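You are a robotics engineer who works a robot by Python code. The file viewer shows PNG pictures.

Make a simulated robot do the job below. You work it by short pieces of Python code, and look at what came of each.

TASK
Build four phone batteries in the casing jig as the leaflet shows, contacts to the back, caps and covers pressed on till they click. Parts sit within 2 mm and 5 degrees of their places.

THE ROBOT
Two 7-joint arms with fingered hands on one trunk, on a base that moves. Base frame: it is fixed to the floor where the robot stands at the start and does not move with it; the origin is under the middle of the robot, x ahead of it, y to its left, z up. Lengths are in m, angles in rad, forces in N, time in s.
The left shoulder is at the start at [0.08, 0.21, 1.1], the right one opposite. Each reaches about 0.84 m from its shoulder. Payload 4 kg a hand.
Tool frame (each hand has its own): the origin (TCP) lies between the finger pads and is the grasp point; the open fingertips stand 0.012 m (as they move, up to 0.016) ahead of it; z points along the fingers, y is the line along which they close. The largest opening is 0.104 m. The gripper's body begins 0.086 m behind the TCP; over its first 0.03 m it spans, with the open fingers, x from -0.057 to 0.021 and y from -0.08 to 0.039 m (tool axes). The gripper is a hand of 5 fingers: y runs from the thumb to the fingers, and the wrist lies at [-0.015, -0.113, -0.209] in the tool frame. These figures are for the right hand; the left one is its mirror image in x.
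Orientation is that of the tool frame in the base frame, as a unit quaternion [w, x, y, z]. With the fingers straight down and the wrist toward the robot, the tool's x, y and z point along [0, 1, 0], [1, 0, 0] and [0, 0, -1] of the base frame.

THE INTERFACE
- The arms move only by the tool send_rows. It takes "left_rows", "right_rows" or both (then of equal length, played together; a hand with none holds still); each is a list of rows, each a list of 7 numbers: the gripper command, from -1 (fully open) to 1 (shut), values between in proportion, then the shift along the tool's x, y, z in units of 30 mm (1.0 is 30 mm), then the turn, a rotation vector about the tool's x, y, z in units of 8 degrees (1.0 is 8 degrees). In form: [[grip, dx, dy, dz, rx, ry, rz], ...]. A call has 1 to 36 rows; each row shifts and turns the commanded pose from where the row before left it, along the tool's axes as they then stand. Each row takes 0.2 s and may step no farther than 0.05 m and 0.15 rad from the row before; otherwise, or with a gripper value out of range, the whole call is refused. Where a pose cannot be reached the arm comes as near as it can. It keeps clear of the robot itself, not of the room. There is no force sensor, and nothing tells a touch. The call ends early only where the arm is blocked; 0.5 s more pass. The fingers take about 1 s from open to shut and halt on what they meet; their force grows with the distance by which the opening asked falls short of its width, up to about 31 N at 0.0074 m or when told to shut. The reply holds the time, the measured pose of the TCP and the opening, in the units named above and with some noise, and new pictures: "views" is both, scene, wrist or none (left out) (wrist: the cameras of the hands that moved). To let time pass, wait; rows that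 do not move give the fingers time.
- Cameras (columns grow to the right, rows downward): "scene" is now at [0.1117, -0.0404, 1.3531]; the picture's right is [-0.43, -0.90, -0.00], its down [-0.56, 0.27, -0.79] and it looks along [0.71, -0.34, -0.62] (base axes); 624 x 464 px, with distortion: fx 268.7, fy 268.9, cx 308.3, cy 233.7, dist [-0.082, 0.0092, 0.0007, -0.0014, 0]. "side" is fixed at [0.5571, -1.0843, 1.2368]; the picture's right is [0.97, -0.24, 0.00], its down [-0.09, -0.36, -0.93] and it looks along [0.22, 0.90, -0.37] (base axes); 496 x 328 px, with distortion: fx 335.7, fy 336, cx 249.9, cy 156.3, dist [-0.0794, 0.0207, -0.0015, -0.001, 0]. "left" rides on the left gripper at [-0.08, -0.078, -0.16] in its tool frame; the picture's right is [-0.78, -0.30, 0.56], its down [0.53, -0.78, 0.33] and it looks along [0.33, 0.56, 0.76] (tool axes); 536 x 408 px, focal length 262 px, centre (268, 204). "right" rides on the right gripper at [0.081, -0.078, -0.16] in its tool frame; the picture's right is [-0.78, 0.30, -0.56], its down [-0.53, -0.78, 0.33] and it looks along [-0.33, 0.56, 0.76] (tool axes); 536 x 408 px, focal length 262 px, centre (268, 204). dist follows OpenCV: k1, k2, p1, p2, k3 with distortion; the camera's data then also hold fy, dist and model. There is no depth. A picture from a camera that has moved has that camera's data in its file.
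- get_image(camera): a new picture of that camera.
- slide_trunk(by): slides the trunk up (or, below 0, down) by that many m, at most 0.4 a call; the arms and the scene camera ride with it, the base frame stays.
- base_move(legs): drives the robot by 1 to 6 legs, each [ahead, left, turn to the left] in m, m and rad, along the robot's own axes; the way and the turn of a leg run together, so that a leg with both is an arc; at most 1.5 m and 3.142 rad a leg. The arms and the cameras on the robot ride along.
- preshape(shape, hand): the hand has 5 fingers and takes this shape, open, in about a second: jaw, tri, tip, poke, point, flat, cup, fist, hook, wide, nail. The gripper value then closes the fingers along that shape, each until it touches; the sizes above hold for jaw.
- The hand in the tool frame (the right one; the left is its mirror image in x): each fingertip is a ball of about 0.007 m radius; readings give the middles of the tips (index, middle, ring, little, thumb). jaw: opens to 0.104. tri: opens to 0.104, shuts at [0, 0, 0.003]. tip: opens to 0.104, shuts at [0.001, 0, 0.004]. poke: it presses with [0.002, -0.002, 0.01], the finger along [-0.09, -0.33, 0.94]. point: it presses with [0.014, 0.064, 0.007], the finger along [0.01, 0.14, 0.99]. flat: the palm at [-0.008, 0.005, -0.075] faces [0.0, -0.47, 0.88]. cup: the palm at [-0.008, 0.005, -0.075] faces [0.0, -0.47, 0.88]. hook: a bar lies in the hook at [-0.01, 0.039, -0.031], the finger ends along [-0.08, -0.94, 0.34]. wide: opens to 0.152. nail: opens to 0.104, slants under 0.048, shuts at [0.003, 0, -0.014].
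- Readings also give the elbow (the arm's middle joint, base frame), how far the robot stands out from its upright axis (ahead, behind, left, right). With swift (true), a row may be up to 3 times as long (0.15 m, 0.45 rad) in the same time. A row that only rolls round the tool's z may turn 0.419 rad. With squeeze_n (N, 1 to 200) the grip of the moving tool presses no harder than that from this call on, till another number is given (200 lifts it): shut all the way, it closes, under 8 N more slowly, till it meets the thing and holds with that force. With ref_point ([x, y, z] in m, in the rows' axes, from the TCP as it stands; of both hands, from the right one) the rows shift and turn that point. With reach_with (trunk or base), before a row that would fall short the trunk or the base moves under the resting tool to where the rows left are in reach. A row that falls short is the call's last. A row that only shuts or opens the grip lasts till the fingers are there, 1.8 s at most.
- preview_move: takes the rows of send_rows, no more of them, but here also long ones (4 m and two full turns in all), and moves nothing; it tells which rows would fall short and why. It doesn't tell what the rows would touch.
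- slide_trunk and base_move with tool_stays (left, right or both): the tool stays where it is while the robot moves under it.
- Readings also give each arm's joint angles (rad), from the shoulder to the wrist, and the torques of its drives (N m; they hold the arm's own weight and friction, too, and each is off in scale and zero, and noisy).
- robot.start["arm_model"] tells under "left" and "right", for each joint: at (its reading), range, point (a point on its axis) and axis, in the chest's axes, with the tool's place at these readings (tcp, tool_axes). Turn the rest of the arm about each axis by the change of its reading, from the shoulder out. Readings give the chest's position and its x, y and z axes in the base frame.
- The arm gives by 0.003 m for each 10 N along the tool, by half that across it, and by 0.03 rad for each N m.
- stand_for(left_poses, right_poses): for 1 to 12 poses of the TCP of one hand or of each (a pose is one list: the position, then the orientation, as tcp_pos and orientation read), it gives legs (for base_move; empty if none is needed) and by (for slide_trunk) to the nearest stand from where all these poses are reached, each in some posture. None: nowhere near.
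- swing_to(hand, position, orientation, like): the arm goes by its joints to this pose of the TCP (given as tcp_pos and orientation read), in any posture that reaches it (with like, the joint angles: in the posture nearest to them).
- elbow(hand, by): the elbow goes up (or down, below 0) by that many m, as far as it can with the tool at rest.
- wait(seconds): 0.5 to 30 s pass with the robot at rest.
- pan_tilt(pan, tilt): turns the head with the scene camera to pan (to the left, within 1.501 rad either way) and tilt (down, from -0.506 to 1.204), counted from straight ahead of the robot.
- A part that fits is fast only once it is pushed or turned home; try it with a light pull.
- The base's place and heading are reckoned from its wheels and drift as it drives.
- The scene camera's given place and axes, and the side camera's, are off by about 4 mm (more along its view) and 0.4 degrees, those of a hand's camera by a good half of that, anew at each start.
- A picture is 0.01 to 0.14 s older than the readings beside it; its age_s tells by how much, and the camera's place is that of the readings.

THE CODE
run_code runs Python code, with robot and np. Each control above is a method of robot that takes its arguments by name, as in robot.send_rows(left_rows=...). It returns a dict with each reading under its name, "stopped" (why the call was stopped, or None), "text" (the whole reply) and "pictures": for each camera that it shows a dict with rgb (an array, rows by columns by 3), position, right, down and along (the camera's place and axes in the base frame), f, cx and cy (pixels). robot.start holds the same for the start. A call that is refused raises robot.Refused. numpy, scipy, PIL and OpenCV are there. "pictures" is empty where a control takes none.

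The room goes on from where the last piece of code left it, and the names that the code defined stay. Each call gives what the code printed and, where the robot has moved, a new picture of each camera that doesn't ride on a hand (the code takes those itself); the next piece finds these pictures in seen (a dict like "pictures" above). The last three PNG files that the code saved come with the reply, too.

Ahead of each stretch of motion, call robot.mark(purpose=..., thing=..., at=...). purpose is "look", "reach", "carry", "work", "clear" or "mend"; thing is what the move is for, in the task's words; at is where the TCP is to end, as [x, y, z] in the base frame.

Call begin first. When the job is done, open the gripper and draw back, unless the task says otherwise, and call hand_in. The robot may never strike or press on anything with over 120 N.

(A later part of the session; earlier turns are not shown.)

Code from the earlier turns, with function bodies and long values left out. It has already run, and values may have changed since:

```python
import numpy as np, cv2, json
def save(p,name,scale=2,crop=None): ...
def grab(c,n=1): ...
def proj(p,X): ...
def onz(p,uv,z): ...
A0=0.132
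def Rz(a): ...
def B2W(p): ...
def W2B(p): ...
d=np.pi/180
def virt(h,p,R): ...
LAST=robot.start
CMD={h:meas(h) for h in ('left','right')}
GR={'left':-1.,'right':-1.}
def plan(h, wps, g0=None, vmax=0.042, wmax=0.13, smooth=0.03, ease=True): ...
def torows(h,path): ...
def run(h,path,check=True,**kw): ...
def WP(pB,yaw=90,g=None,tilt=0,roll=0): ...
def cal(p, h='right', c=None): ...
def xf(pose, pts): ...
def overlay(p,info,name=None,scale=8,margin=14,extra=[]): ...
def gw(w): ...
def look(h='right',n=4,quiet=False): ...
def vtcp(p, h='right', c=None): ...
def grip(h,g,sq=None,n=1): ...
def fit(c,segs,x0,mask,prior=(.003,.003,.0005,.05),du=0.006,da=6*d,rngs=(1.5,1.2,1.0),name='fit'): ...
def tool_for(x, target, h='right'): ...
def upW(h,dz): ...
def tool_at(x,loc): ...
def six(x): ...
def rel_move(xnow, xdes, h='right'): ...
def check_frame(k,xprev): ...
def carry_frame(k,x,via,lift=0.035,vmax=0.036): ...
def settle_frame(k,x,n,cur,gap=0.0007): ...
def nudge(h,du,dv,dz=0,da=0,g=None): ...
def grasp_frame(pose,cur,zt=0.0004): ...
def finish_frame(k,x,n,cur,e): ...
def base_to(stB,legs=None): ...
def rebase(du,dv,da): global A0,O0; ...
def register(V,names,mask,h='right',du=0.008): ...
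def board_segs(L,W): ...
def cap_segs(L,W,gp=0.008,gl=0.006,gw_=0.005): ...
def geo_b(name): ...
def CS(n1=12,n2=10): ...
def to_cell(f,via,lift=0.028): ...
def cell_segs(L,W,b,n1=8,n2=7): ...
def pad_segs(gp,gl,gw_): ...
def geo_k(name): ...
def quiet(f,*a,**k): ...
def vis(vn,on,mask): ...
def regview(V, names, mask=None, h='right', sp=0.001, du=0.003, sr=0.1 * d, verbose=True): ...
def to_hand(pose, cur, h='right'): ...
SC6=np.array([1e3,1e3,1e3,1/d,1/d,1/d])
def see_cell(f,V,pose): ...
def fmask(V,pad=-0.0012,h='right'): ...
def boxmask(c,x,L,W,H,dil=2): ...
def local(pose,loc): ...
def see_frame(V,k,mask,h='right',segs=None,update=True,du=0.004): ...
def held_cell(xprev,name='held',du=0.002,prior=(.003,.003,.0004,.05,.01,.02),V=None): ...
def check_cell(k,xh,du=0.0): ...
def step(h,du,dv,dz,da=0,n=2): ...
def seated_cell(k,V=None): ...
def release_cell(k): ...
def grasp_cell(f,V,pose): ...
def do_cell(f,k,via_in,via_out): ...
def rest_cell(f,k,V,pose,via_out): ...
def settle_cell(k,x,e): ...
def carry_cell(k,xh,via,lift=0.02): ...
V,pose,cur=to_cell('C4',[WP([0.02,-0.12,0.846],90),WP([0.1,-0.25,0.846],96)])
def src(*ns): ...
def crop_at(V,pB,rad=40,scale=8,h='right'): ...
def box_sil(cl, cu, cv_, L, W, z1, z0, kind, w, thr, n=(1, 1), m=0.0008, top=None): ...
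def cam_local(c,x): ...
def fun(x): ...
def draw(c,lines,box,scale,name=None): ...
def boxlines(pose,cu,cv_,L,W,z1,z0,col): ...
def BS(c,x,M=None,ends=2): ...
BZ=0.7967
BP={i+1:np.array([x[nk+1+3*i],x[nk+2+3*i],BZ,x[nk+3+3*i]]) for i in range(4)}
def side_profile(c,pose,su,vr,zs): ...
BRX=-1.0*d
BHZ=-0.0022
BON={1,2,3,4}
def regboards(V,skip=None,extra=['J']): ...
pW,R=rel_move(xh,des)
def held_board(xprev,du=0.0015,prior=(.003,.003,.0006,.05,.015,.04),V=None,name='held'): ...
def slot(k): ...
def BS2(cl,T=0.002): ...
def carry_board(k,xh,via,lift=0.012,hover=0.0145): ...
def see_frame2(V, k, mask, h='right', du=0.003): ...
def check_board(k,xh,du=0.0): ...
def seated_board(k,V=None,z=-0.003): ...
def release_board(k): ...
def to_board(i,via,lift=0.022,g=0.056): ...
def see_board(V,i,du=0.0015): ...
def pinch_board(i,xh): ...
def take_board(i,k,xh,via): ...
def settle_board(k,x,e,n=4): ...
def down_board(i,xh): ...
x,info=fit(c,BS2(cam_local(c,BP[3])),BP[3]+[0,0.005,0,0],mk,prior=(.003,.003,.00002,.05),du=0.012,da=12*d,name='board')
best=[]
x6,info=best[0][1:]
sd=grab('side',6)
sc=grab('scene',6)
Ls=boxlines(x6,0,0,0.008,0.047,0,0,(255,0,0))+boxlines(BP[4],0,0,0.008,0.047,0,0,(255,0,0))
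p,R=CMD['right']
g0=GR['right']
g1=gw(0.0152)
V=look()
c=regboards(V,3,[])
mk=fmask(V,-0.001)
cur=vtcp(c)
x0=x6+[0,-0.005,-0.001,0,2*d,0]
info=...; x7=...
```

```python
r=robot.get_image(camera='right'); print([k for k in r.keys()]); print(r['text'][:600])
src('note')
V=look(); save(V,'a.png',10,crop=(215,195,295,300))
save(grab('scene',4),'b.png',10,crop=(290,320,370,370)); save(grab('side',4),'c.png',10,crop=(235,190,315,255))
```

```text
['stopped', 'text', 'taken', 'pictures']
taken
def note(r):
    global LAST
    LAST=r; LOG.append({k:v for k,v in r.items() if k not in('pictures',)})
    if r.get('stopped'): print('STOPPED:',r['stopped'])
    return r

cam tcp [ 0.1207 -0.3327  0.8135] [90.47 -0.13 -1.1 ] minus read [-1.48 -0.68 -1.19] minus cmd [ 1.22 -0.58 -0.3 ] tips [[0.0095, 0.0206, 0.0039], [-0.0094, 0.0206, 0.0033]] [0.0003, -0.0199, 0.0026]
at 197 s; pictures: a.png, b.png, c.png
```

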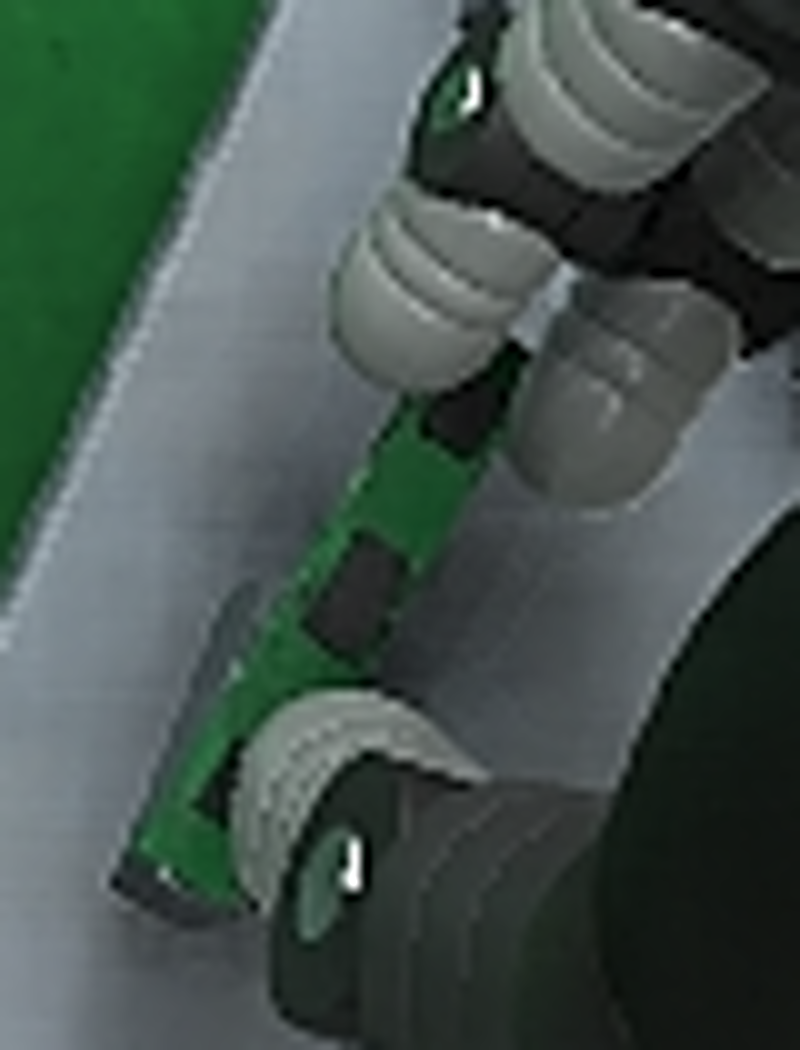

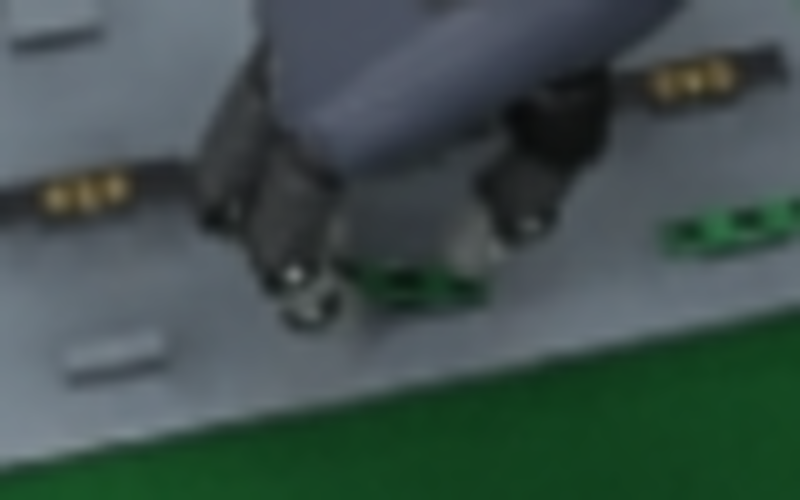

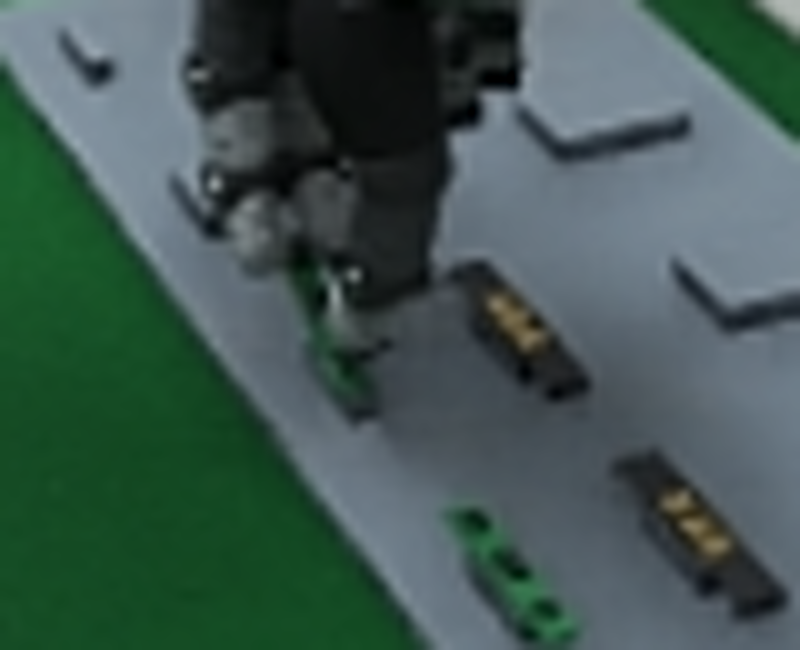

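```python
c=regboards(V,3,[]); cur=vtcp(c)
mk=np.zeros((408,536),np.uint8)
for t,rr in ((V['tips'][0],10),(V['tips'][1],10),(V['tips'][4],14)):
    u=proj(cal(virt('right',np.zeros(3),np.eye(3))),t)[0]; cv2.circle(mk,(int(u[0]),int(u[1])),rr,1,-1)
mk=mk>0
x0=np.array([0.1202,-0.3322,0.8040,-1*d,18*d,3*d])
x7,info=fit(c,BS2(cam_local(c,x0)),x0,mk,prior=(.003,.003,.0005,.05,.03,.1),du=0.002,da=3*d,name='b',rngs=(1.5,1.2,1.0))
overlay(V,info,'a.png',scale=8,margin=30); print('ends',W2B(xf(x7,[[0,-0.0235,0],[0,0.0235,0]])).round(4),'in hand',(to_hand(x7,cur)*SC6).round(2))
Ls=boxlines(np.array([0.1205,-0.342,0.7947,0.3*d]),0,0,0.012,0.026,0,-0.008,(0,255,255))
draw(c,Ls,(215,225,295,300),10,'b.png')
```

```text
regview [-0.22 -0.41  0.45  0.    0.01 -0.02] sd [0.06 0.02 0.13] 39 0.1
b [ 118.94 -332.86  804.38   -3.22   19.19   -0.21] sd [0.21 0.23 0.49 0.84 1.61 3.22] 30 / 50 0.189
ends [[ 0.1176 -0.355   0.7967]
 [ 0.1202 -0.3107  0.8121]] in hand [-2.74 -1.04 -9.26 -3.74 18.12 -0.24]
at 197 s; pictures: a.png, b.png
```

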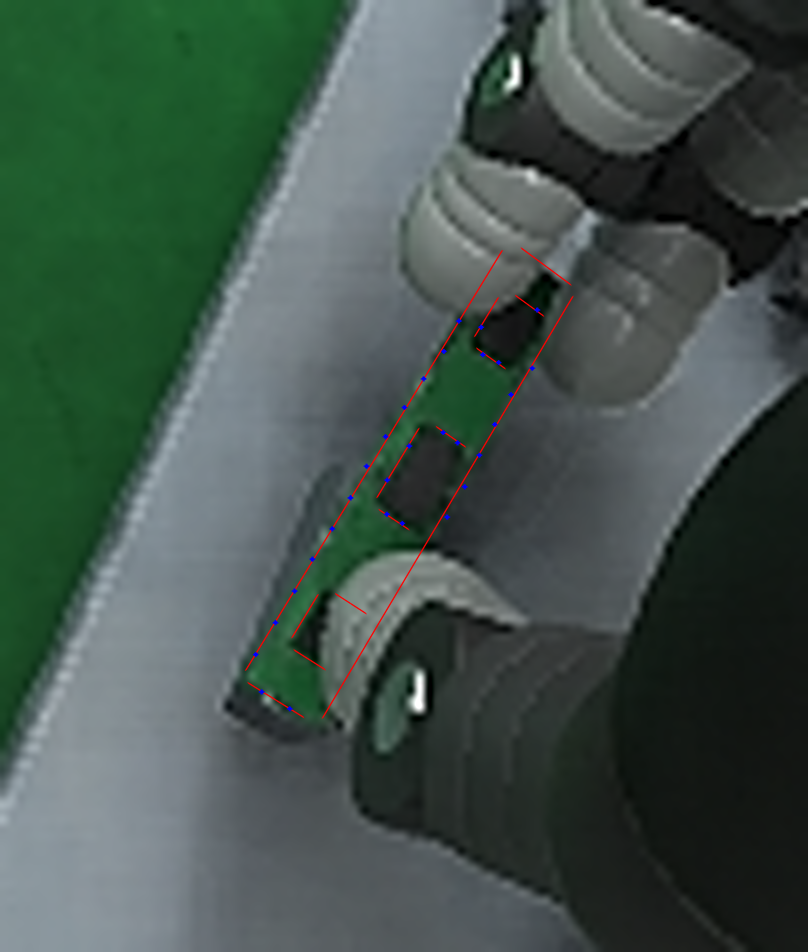

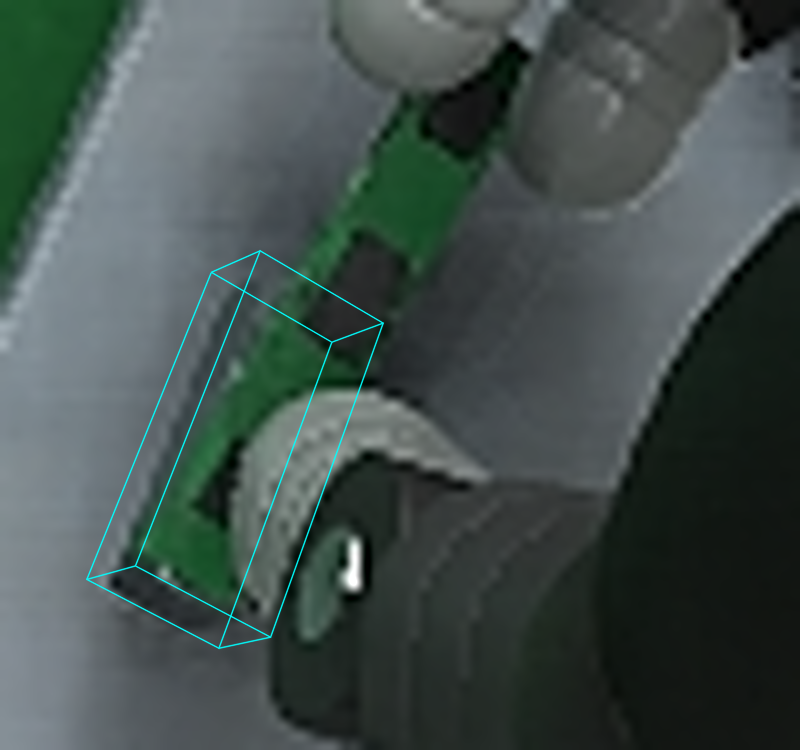

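```python
p,R=CMD['right']
run('right',[(p+Rz(A0)@[0.0017*t,0,0],R,gw(0.0267-0.0112*t)) for t in (0.333,0.667,1.0)],check=False,squeeze_n=10)
V=look(); c=regboards(V,3,[]); cur=vtcp(c); print(W2B(cur[0]))
def ballmask(V):
    mk=np.zeros((408,536),np.uint8)
    for t,rr in ((V['tips'][0],10),(V['tips'][1],10),(V['tips'][4],14)):
        u=proj(cal(virt('right',np.zeros(3),np.eye(3))),t)[0]; cv2.circle(mk,(int(u[0]),int(u[1])),rr,1,-1)
    return mk>0
x0=x7+[0.0015,-0.0055,-0.0008,0,2*d,0]
x8,info=fit(c,BS2(cam_local(c,x0)),x0,ballmask(V),prior=(.003,.003,.0005,.05,.03,.1),du=0.003,da=4*d,name='b',rngs=(1.5,1.2,1.0))
overlay(V,info,'a.png',scale=8,margin=30); print('ends',W2B(xf(x8,[[0,-0.0235,0],[0,0.0235,0]])).round(4),'in hand',(to_hand(x8,cur)*SC6).round(2))
Ls=boxlines(np.array([0.1203,-0.342,0.7947,0.3*d]),0,0,0.008,0.025,0,-0.008,(0,255,255))
draw(c,Ls,(215,215,295,300),10,'b.png'); save(grab('side',4),'c.png',10,crop=(235,190,315,255))
```

```text
right t 200.0 B [ 0.1229 -0.3314  0.8148] ypr [90.57 -0.19 -1.02] w 0.0143 err mm [1.7 0.7 1. ] rot [ 0.13 -0.33  0.13] q [1.248, 1.361, -2.04, 1.618, 2.028, -0.777, -1.278] chest z 1.2015
cam tcp [ 0.1228 -0.3317  0.814 ] [90.48 -0.15 -1.13] minus read [-0.08 -0.26 -0.81] minus cmd [1.61 0.46 0.18] tips [[0.0082, 0.0115, 0.0028], [-0.0092, 0.0122, 0.0034]] [0.0014, -0.0081, 0.0016]
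regview [-0.4   0.14  0.84 -0.    0.01 -0.01] sd [0.05 0.02 0.13] 38 0.055
[ 0.12322469 -0.33169494  0.81355687]
b [ 120.8  -340.36  803.51    5.69   10.16    3.95] sd [0.21 0.14 0.39 1.03 2.03 2.15] 19 / 50 0.123
ends [[ 0.123  -0.3634  0.7992]
 [ 0.1186 -0.3174  0.8078]] in hand [-2.53 -8.83 -9.87  5.12  9.12  4.01]
at 200 s; pictures: scene, side, a.png, b.png, c.png
```

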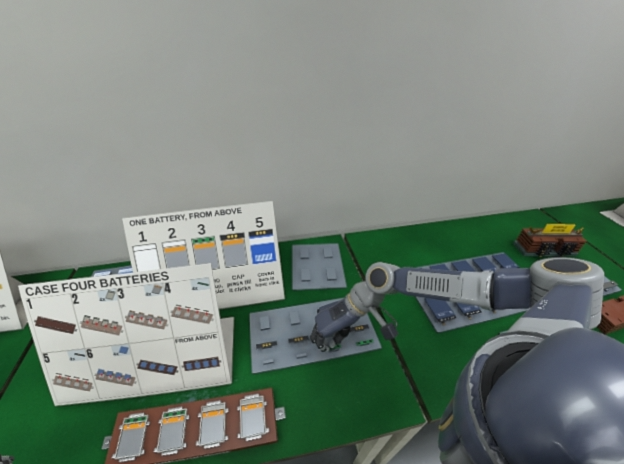

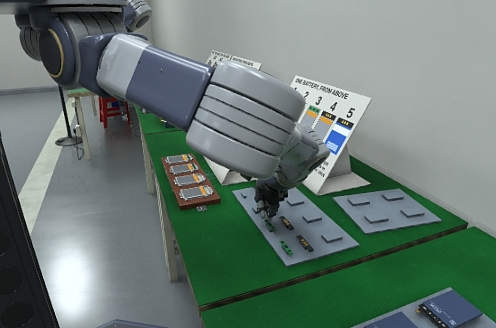

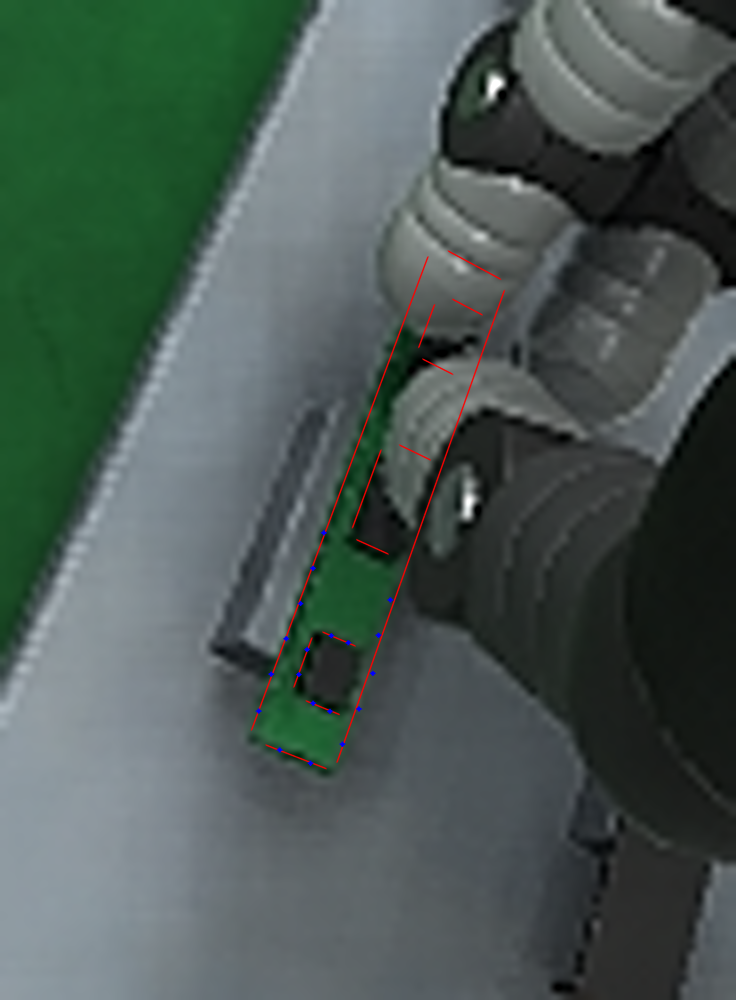

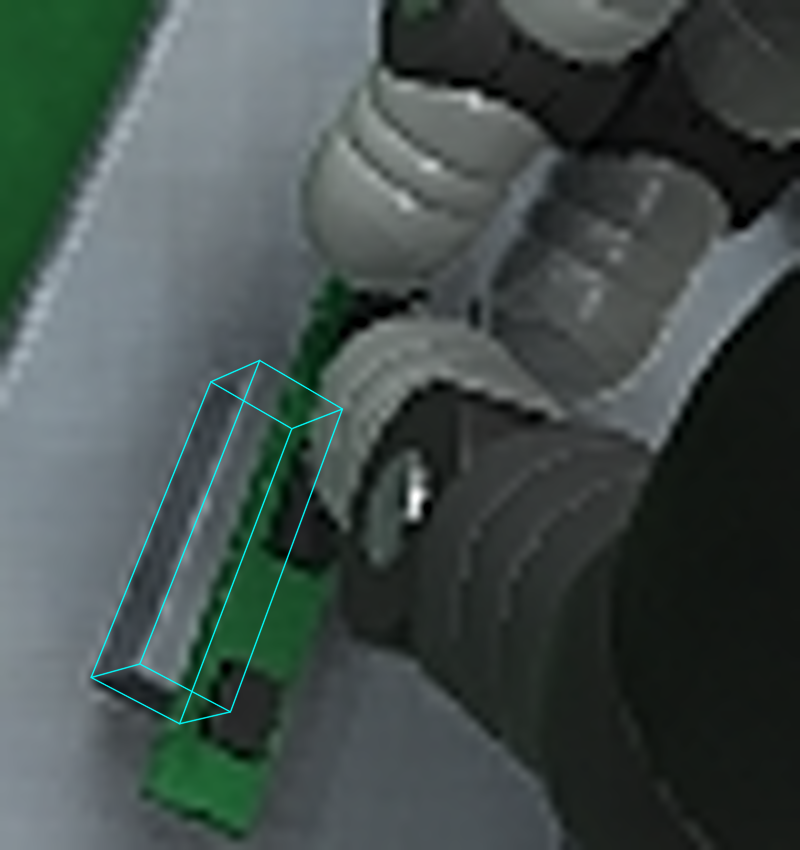

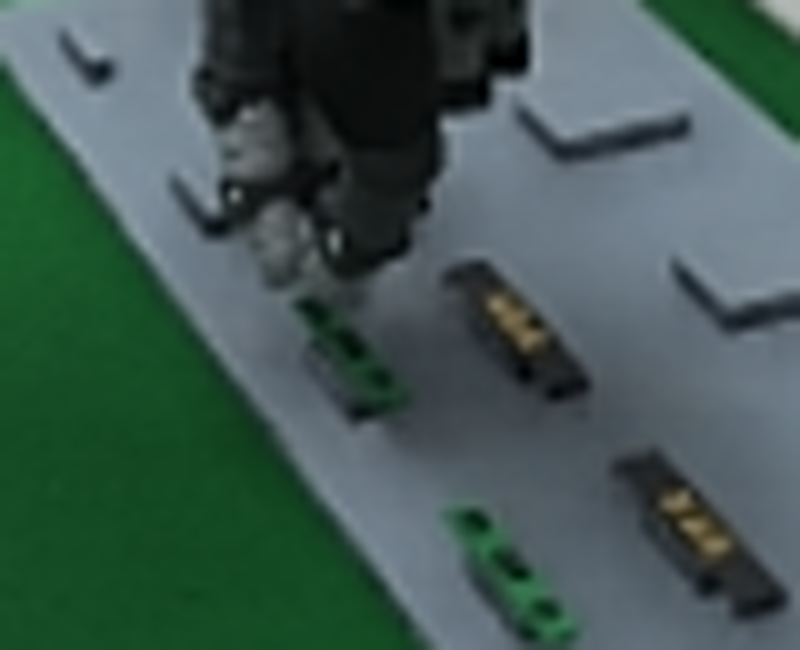

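```python
x,info=fit(c,BS2(cam_local(c,BP[3])),np.array([0.124,-0.338,BZ,0]),ballmask(V),prior=(.003,.003,.00002,.1),du=0.004,da=6*d,name='flat')
overlay(V,info,'b.png',scale=8,margin=30)
assert info['rms']<0.25 and info['n']>18
BP[3]=x.copy(); pose=x
_,R=tool_for([0,0,BHZ,0,BRX,0],pose); pW=B2W(np.r_[pose[0]-0.0017,pose[1],0.8135])
robot.mark(purpose='mend',thing='board 3, new grip',at=B2W(np.r_[pose[:2],pose[2]-BHZ]).tolist())
p,R0=CMD['right']
run('right',[(p,R0,gw(0.030)),((p+pW)/2,R,gw(0.045)),(pW,R,gw(0.056))],check=False,squeeze_n=1.2)
V=look(); x,xh,info=see_board(V,3)
```

```text
flat [ 123.41 -338.78  796.7     2.08] sd [0.15 0.1  0.04 0.59] 21 / 50 0.268
Traceback (most recent call last):
  File "code105", line 3, in <module>
    assert info['rms']<0.25 and info['n']>18
           ^^^^^^^^^^^^^^^^^^^^^^^^^^^^^^^^^
AssertionError
at 200 s; pictures: b.png
```

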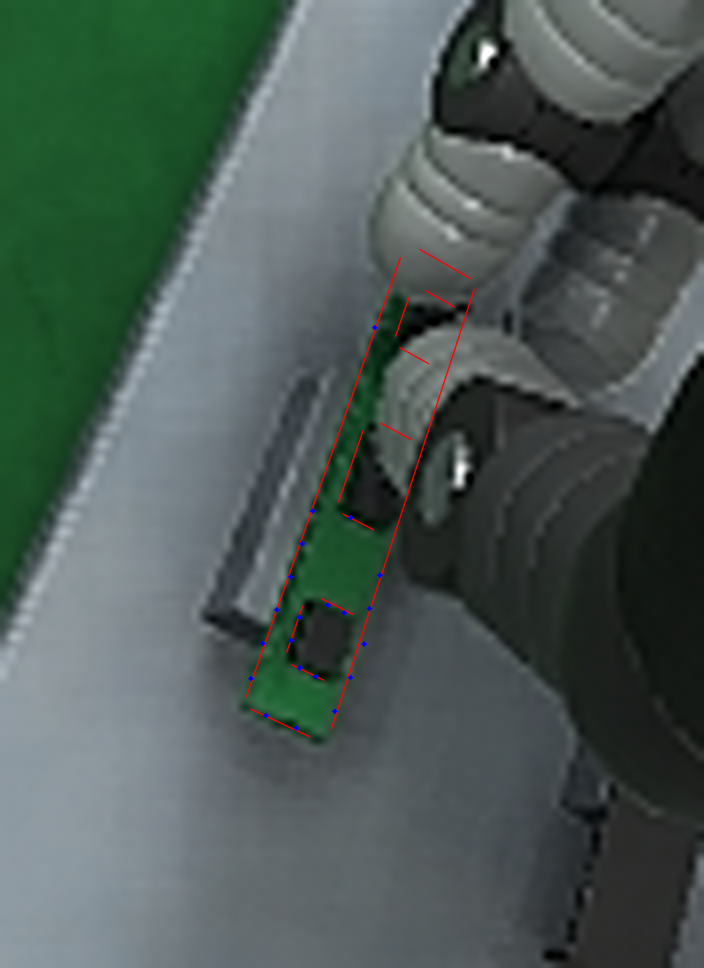

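```python
BP[3]=x.copy(); pose=x
_,R=tool_for([0,0,BHZ,0,BRX,0],pose); pW=B2W(np.r_[pose[0]-0.0017,pose[1],0.8135])
robot.mark(purpose='mend',thing='board 3, new grip',at=B2W(np.r_[pose[:2],pose[2]-BHZ]).tolist())
p,R0=CMD['right']
run('right',[(p,R0,gw(0.030)),((p+pW)/2,R,gw(0.045)),(pW,R,gw(0.056))],check=False)
V=look(); x,xh,info=see_board(V,3,du=0.002)
x6_,_=fit(regboards(V,3,[]),BS2(cam_local(cal(V),x)),six(x),fmask(V),prior=(.003,.003,.003,.05,.1,.1),du=0,name='board6')
```

```text
right t 201.5 B [ 0.1239 -0.3381  0.8133] ypr [92.06 -0.1  -1.14] w 0.0533 err mm [ 2.2  0.7 -0.2] rot [ 0.15 -0.09 -0.01] q [1.258, 1.354, -2.028, 1.597, 2.039, -0.817, -1.323] chest z 1.2015
cam tcp [ 0.1232 -0.3389  0.8134] [92.02 -0.13 -1.06] minus read [-0.68 -0.79  0.15] minus cmd [ 1.49 -0.13 -0.05] tips [[0.0091, 0.0346, 0.0035], [-0.0089, 0.0347, 0.0038]] [0.0003, -0.0352, 0.0028]
regview [-0.21 -0.04  0.14 -0.01 -0.02 -0.01] sd [0.08 0.03 0.18] 53 0.159
regview [ 0.01 -0.02 -0.01 -0.15 -0.03 -0.06] sd [0.11 0.05 0.24] 92 0.252
board [ 123.52 -338.93  796.7     1.53] sd [0.06 0.07 0.03 0.26] 48 / 50 0.237
board [ 123.35 -338.88  796.7     1.67] sd [0.06 0.06 0.03 0.26] 48 / 50 0.237
in hand [ -0.25  -0.74 -16.6   -0.28  -1.12   0.08] z both -16.53 -16.68 by reading -16.67
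regview [-0.21 -0.04  0.14 -0.01 -0.02 -0.01] sd [0.08 0.03 0.18] 53 0.159
board6 [ 123.19 -339.3   797.52    1.04   -1.1     2.37] sd [0.82 0.9  1.96 0.68 1.32 2.47] 48 / 50 0.228
at 202 s; pictures: scene, side, a.png
```

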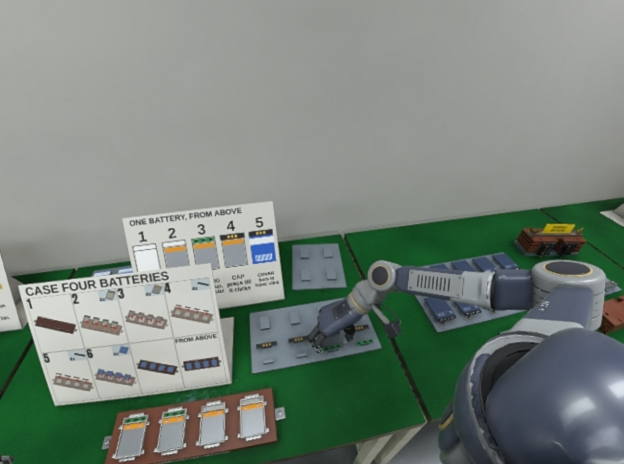

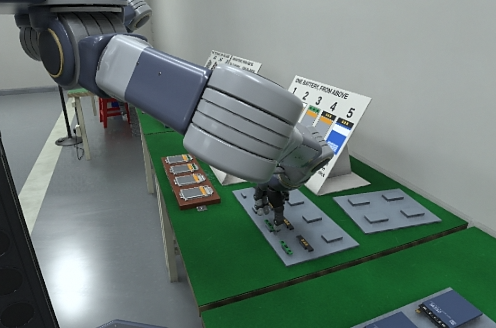

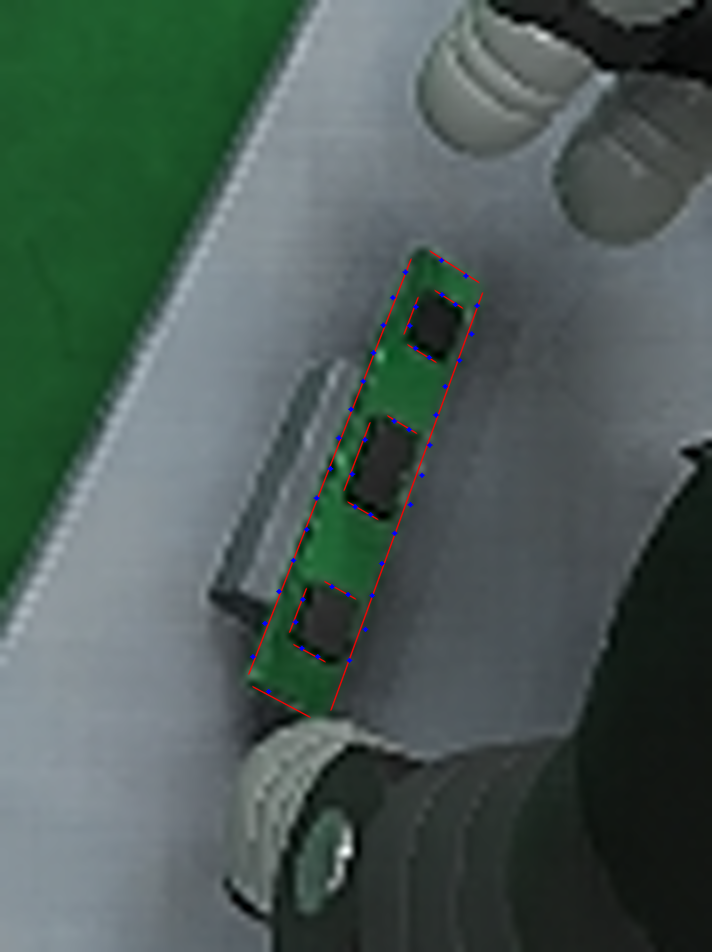

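```python
BP[3]=np.array([0.12345,-0.3389,BZ,1.7*d])
def down_board(i,xh):
    des=[-0.0001,0.0,-0.002,0,BRX,0]
    pW,R=rel_move(xh,des); run('right',plan('right',[(pW,R,gw(0.053))],vmax=0.01))
    V=look(); x,xh,info=see_board(V,i); return xh
def pinch_board(i,xh):
    assert -0.0026<xh[2]<-0.0012 and abs(xh[0])<0.0013 and abs(xh[1])<0.0018,'off'
    grip('right',gw(0.0423),1.2); V,x,inf=held_board(np.r_[xh[:5],0],prior=(.003,.003,.0002,.05,.01,.01)); BON.discard(i)
    print('tips',np.array(LAST['right_fingertips'])[[0,1,4]]*1e3)
    assert 0.041<LAST['right_gripper_width']<0.0455 and inf['n']>25,'grip'
    return x
def lift_board(i,k,xh):
    robot.mark(purpose='carry',thing='board %d to frame %d'%(i,k+1),at=B2W(slot(k)[:3]+[0,0,0.012]).tolist())
    run('right',plan('right',[upW('right',0.016)],vmax=0.008),check=False)
    V,x2,inf=held_board(xh,du=0.001,prior=(.002,.002,.0002,.05,.01,.01)); print('tips',np.array(LAST['right_fingertips'])[[0,1,4]]*1e3)
    assert inf['n']>25 and LAST['right_gripper_width']>0.041 and np.abs(x2[:3]-xh[:3]).max()<0.0013,'hold'
    return x2
xh=down_board(3,xh); xh=pinch_board(3,xh); xh=lift_board(3,2,xh)
```

```text
right t 202.3 B [ 0.1228 -0.3378  0.8001] ypr [92.06 -0.1  -1.14] w 0.0532 err mm [1.2 1.5 1.2] rot [ 0.27 -0.17  0.27] q [1.253, 1.318, -2.042, 1.567, 2.021, -0.808, -1.342] chest z 1.2015
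cam tcp [ 0.1233 -0.338   0.7989] [91.97 -0.07 -1.08] minus read [ 0.44 -0.27 -1.2 ] minus cmd [1.67 1.23 0.01] tips [[0.009, 0.0337, 0.0041], [-0.0097, 0.0339, 0.0041]] [0.0003, -0.0352, 0.0028]
regview [-0.77  0.32  0.82  0.02  0.03  0.03] sd [0.08 0.03 0.18] 49 0.138
regview [-0.67  0.32  1.   -0.17 -0.05 -0.04] sd [0.14 0.05 0.31] 75 0.259
board [ 123.57 -338.89  796.7     1.7 ] sd [0.06 0.06 0.03 0.26] 46 / 50 0.236
board [ 123.38 -338.97  796.7     1.85] sd [0.06 0.06 0.03 0.26] 46 / 50 0.24
in hand [-0.31 -0.74 -1.88 -0.34 -1.11  0.08] z both -1.97 -1.79 by reading -2.8
right t 203.4 B [ 0.1226 -0.3378  0.8003] ypr [92.06 -0.1  -1.14] w 0.042 err mm [1.  1.4 1.4] rot [ 0.27 -0.17  0.27] q [1.253, 1.318, -2.042, 1.569, 2.021, -0.808, -1.342] chest z 1.2015
held [-0.55  0.06 -1.89  0.61 -1.22  0.26] sd [0.14 0.15 0.29 0.38 0.54 0.88] 39 / 50 0.223
tips [[  9.8  27.5   3.7]
 [ -8.2  26.8   3.4]
 [ -0.1 -30.2   2.3]]
right t 204.6 B [ 0.1225 -0.3398  0.815 ] ypr [92.06 -0.1  -1.14] w 0.0404 err mm [ 1.  -0.5  0.1] rot [ 0.27 -0.17  0.27] q [1.26, 1.37, -2.03, 1.607, 2.053, -0.813, -1.323] chest z 1.1969
held [-0.55  0.36 -1.9  -0.1  -1.14  0.59] sd [0.16 0.17 0.32 0.43 0.65 1.01] 35 / 50 0.243
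tips [[  8.6  26.7   4.1]
 [ -8.2  26.8   3.4]
 [ -0.1 -30.2   2.3]]
Traceback (most recent call last):
  File "code107", line 18, in <module>
    xh=down_board(3,xh); xh=pinch_board(3,xh); xh=lift_board(3,2,xh)
                                                  ~~~~~~~~~~^^^^^^^^
  File "code107", line 16, in lift_board
    assert inf['n']>25 and LAST['right_gripper_width']>0.041 and np.abs(x2[:3]-xh[:3]).max()<0.0013,'hold'
           ^^^^^^^^^^^^^^^^^^^^^^^^^^^^^^^^^^^^^^^^^^^^^^^^^^^^^^^^^^^^^^^^^^^^^^^^^^^^^^^^^^^^^^^^
AssertionError: hold
at 205 s; pictures: scene, side, a.png
```

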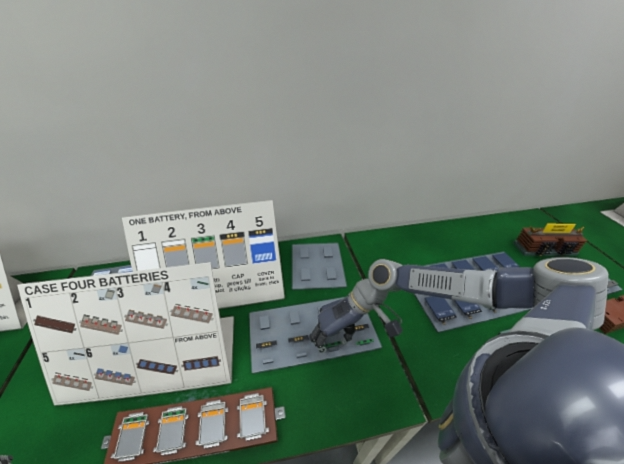

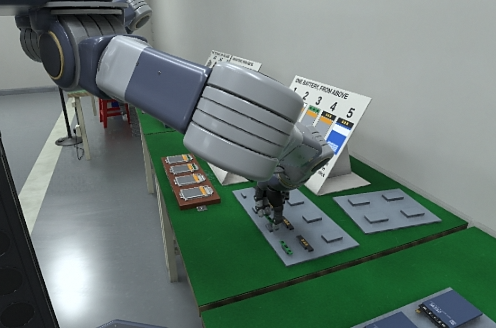

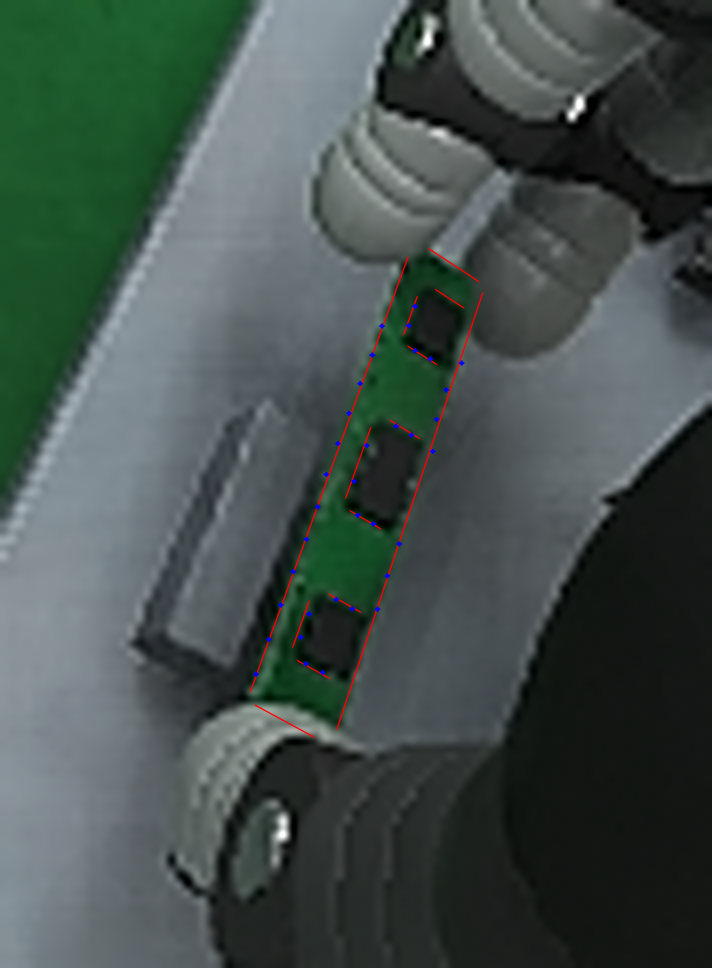

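```python
xh=np.array([-0.55e-3,0.36e-3,-1.9e-3,0.1*d,-1.14*d,0])
V,xh,tgt,cur,e=carry_board(2,xh,[WP([0.05,-0.20,0.838],91,roll=-1),WP([0.022,-0.10,0.838],90.3,roll=-1)])
xh,e=settle_board(2,xh,e,n=3)
```

```text
right t 207.3 B [ 0.0284 -0.0441  0.8194] ypr [89.99  0.15 -1.16] w 0.0411 err mm [1.1 0.8 0.6] rot [0.02 0.15 0.04] q [0.356, 1.347, -2.014, 1.667, 1.138, -0.504, 0.215] chest z 1.1989
held [ 0.25 -0.64 -1.9  -1.9  -1.14  0.  ] sd [9000.   9000.   9000.    515.66  515.66  515.66] 0 / 50 9
regview [ 0.81  0.24 -0.23 -0.02 -0.08  0.  ] sd [0.03 0.04 0.1 ] 90 0.165
frame 2 off nest [-0.18  0.16  0.78 -0.14] -> [-0.27  0.    1.12 -0.14] 93 0.088
board - slot [-0.69 -0.72 15.73 -2.02] lean [ 0.11 -0.04] w 0.0411
right t 208.7 B [ 0.0303 -0.0442  0.8139] ypr [91.6   0.01 -1.27] w 0.0411 err mm [2.5 0.1 0.4] rot [0.12 0.02 0.13] q [0.349, 1.347, -2.03, 1.646, 1.19, -0.478, 0.147] chest z 1.1988
held [ 0.25 -0.64 -1.9  -1.9  -1.14  0.  ] sd [9000.   9000.   9000.    515.66  515.66  515.66] 0 / 50 9
regview [ 1.12  0.12 -0.3   0.02  0.03 -0.02] sd [0.03 0.05 0.12] 90 0.198
frame 2 off nest [-0.18  0.1   0.83 -0.19] -> [-0.26 -0.05  1.14 -0.19] 84 0.083
board - slot [-0.04 -0.83  9.67 -0.46] lean [ 0.21 -0.01] w 0.0411
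right t 208.9 B [ 0.0304 -0.0443  0.8141] ypr [91.6   0.01 -1.27] w 0.0411 err mm [ 2.5 -0.5  0.1] rot [ 0.12  0.02 -0.21] q [0.349, 1.347, -2.03, 1.646, 1.19, -0.478, 0.147] chest z 1.1988
held [ 0.25 -0.64 -1.9  -1.9  -1.14  0.  ] sd [9000.   9000.   9000.    515.66  515.66  515.66] 0 / 50 9
regview [ 1.22  0.13 -0.56  0.02  0.02  0.01] sd [0.03 0.05 0.11] 92 0.201
frame 2 off nest [-0.18 -0.06  1.25 -0.19] -> [-0.19 -0.07  1.28 -0.19] 83 0.075
board - slot [-0.12 -0.83  9.95 -0.47] lean [ 0.17 -0.02] w 0.0411
right t 209.4 B [ 0.029  -0.0424  0.8146] ypr [91.95  0.26 -1.06] w 0.0411 err mm [1.1 0.8 0.2] rot [-0.09  0.25 -0.21] q [0.342, 1.354, -2.03, 1.639, 1.215, -0.476, 0.124] chest z 1.1988
held [ 0.25 -0.64 -1.9  -1.9  -1.14  0.  ] sd [9000.   9000.   9000.    515.66  515.66  515.66] 0 / 50 9
regview [ 0.57  0.2   0.2  -0.05  0.   -0.01] sd [0.03 0.04 0.09] 91 0.163
frame 2 off nest [-0.17  0.16  0.66 -0.18] -> [-0.27 -0.03  1.08 -0.18] 86 0.093
board - slot [-0.06  0.41 10.41  0.03] lean [0.21 0.06] w 0.0411
at 209 s; pictures: scene, side, a.png
```

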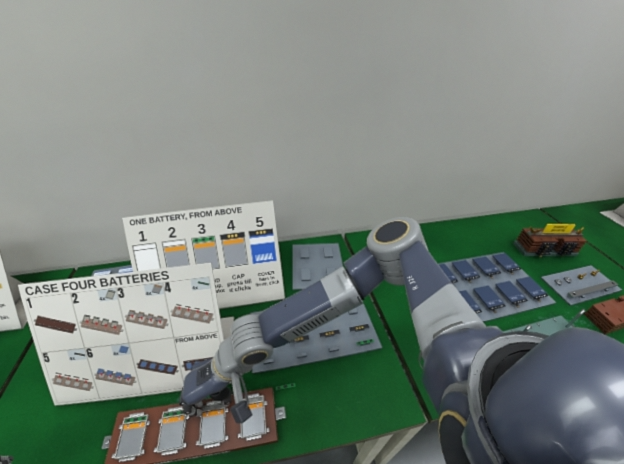

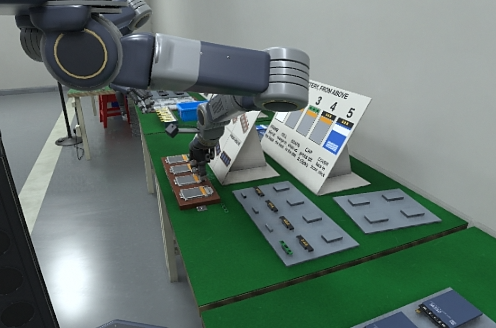

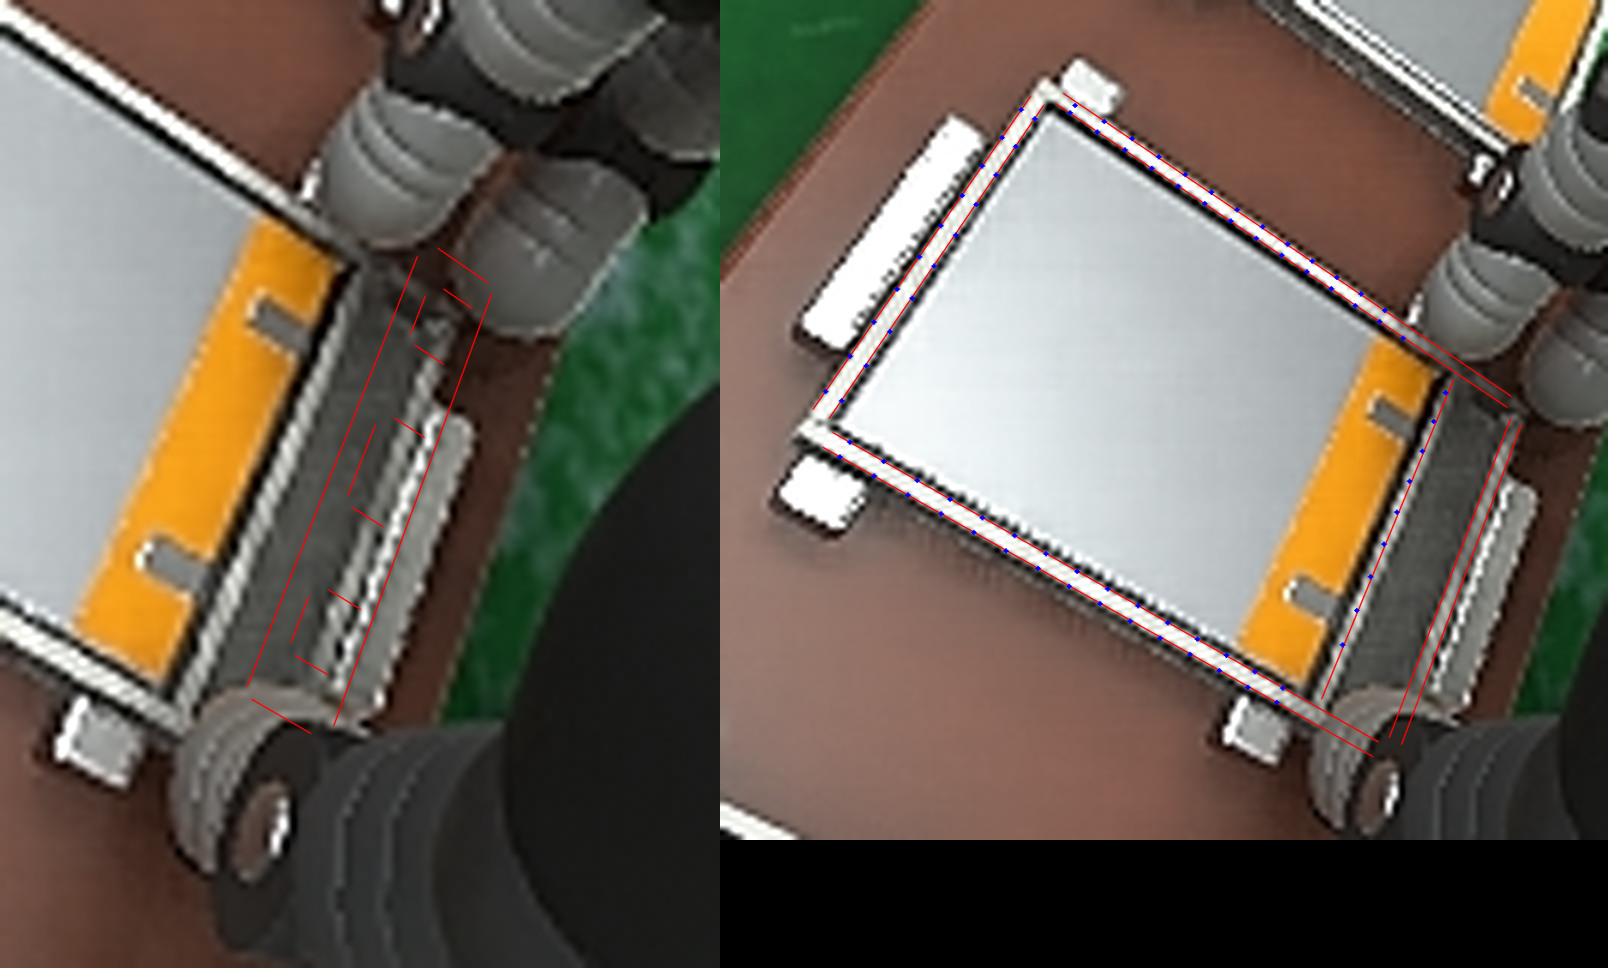

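```python
sc=grab('scene',8); sd=grab('side',8); Lf=grab('left',6); V=look()
save(sc,'a.png',14,crop=(255,360,325,410)); save(sd,'b.png',14,crop=(200,180,260,230)); save(V,'c.png',2)
print(W2B(onz(sc,[[287,386]],0.784)))
```

```text
cam tcp [ 0.029  -0.0439  0.8148] [92.    0.17 -1.11] minus read [-0.05 -1.5   0.21] minus cmd [ 1.05 -0.67  0.4 ] tips [[0.0087, 0.0287, 0.0041], [-0.009, 0.0285, 0.0036]] [0.0003, -0.0293, 0.0032]
[[ 0.05683363 -0.21620329  0.784     ]]
at 209 s; pictures: a.png, b.png, c.png
```

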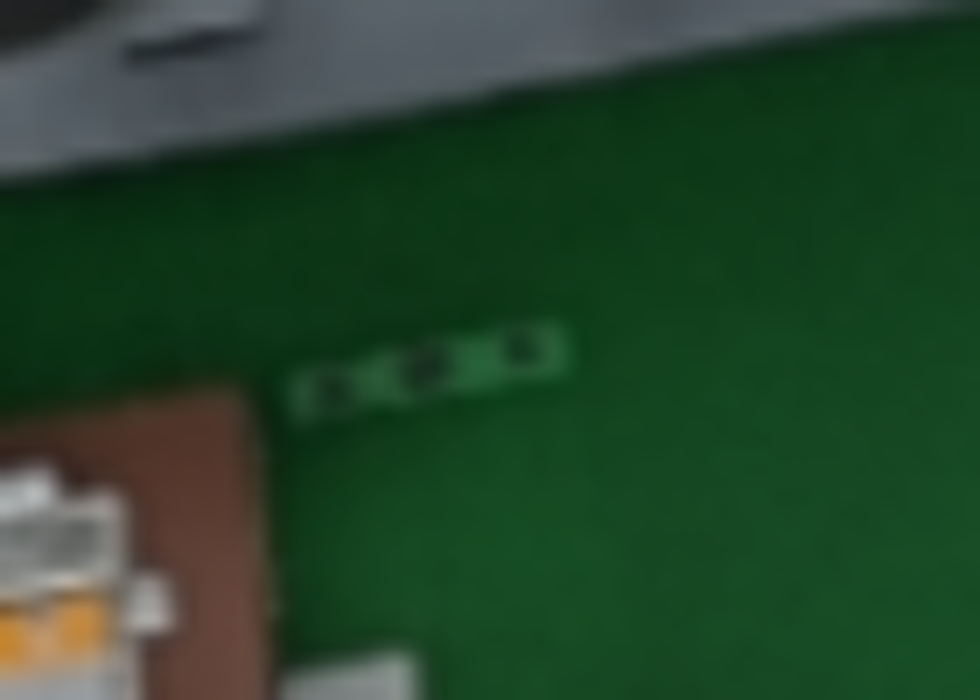

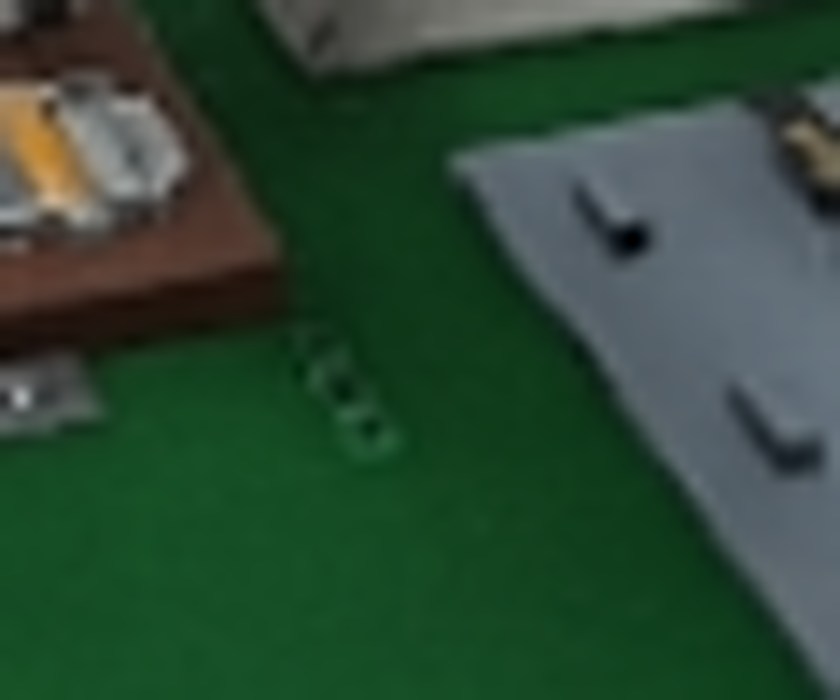

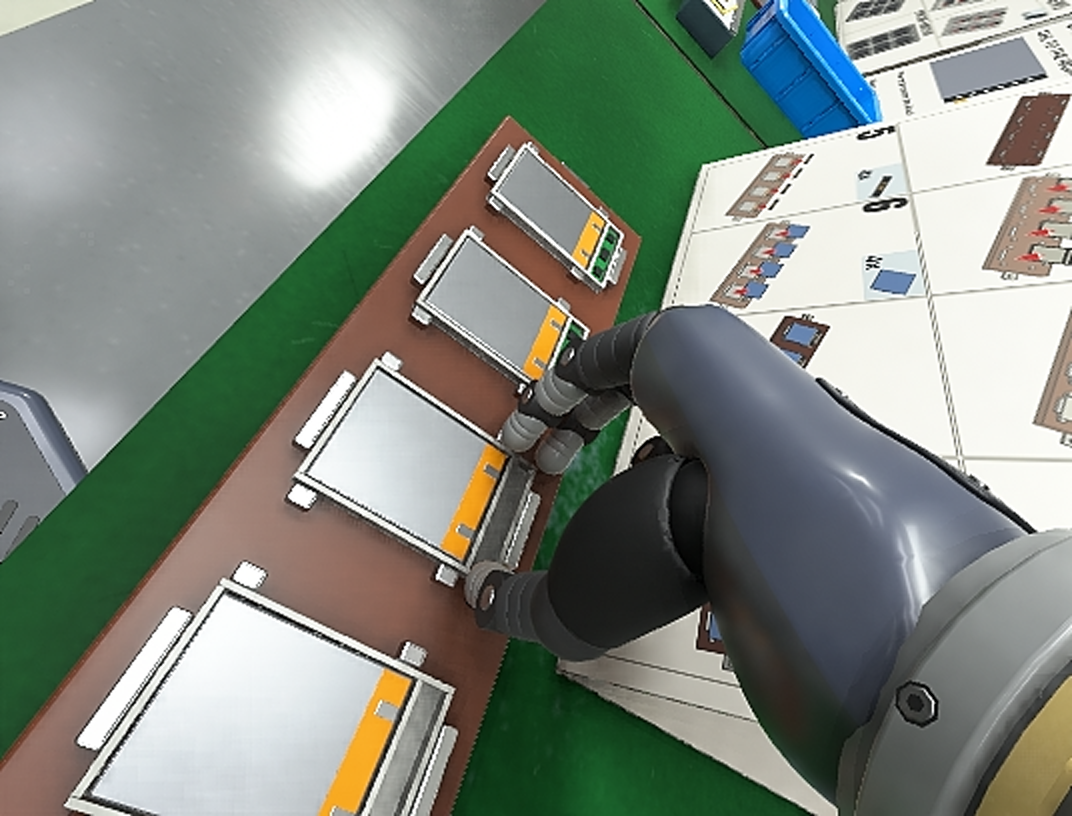

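```python
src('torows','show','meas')
path=plan('right',[upW('right',0.028),WP([0.005,-0.11,0.85],75,gw(0.06)),WP([0.02,-0.20,0.85],25,gw(0.08)),WP([0.045,-0.213,0.845],0,-1)],smooth=0.025,wmax=0.14)
rows=torows('right',path); print(len(rows)); print(robot.preview_move(right_rows=rows)['text'])
path2=plan('right',[upW('right',0.028),WP([0.005,-0.11,0.85],75),WP([0.02,-0.20,0.85],25),WP([0.045,-0.213,0.845],0),WP([0.05,-0.213,0.775],0),WP([0.05,-0.213,0.83],0),WP([0.029,-0.044,0.83],0),WP([0.029,-0.044,0.795],0)],smooth=0.005,wmax=0.14)
rows=torows('right',path2); print(len(rows)); print(robot.preview_move(right_rows=rows)['text'])
```

```text
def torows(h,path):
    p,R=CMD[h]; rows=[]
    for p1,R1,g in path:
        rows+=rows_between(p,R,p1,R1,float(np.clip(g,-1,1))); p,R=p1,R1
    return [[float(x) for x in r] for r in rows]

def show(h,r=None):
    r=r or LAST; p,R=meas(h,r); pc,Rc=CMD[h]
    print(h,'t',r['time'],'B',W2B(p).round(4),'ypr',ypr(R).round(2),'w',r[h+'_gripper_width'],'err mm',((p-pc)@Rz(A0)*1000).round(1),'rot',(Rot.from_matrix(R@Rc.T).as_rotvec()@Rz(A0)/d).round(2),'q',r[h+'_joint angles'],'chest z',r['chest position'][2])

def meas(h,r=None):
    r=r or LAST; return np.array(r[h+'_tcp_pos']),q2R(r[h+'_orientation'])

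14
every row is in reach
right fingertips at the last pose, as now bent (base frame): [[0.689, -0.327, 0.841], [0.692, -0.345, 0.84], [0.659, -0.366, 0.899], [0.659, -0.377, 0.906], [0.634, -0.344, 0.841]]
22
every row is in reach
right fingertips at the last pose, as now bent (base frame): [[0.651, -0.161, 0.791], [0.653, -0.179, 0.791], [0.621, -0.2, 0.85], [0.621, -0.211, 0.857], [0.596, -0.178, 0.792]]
at 209 s; pictures: scene, side
```

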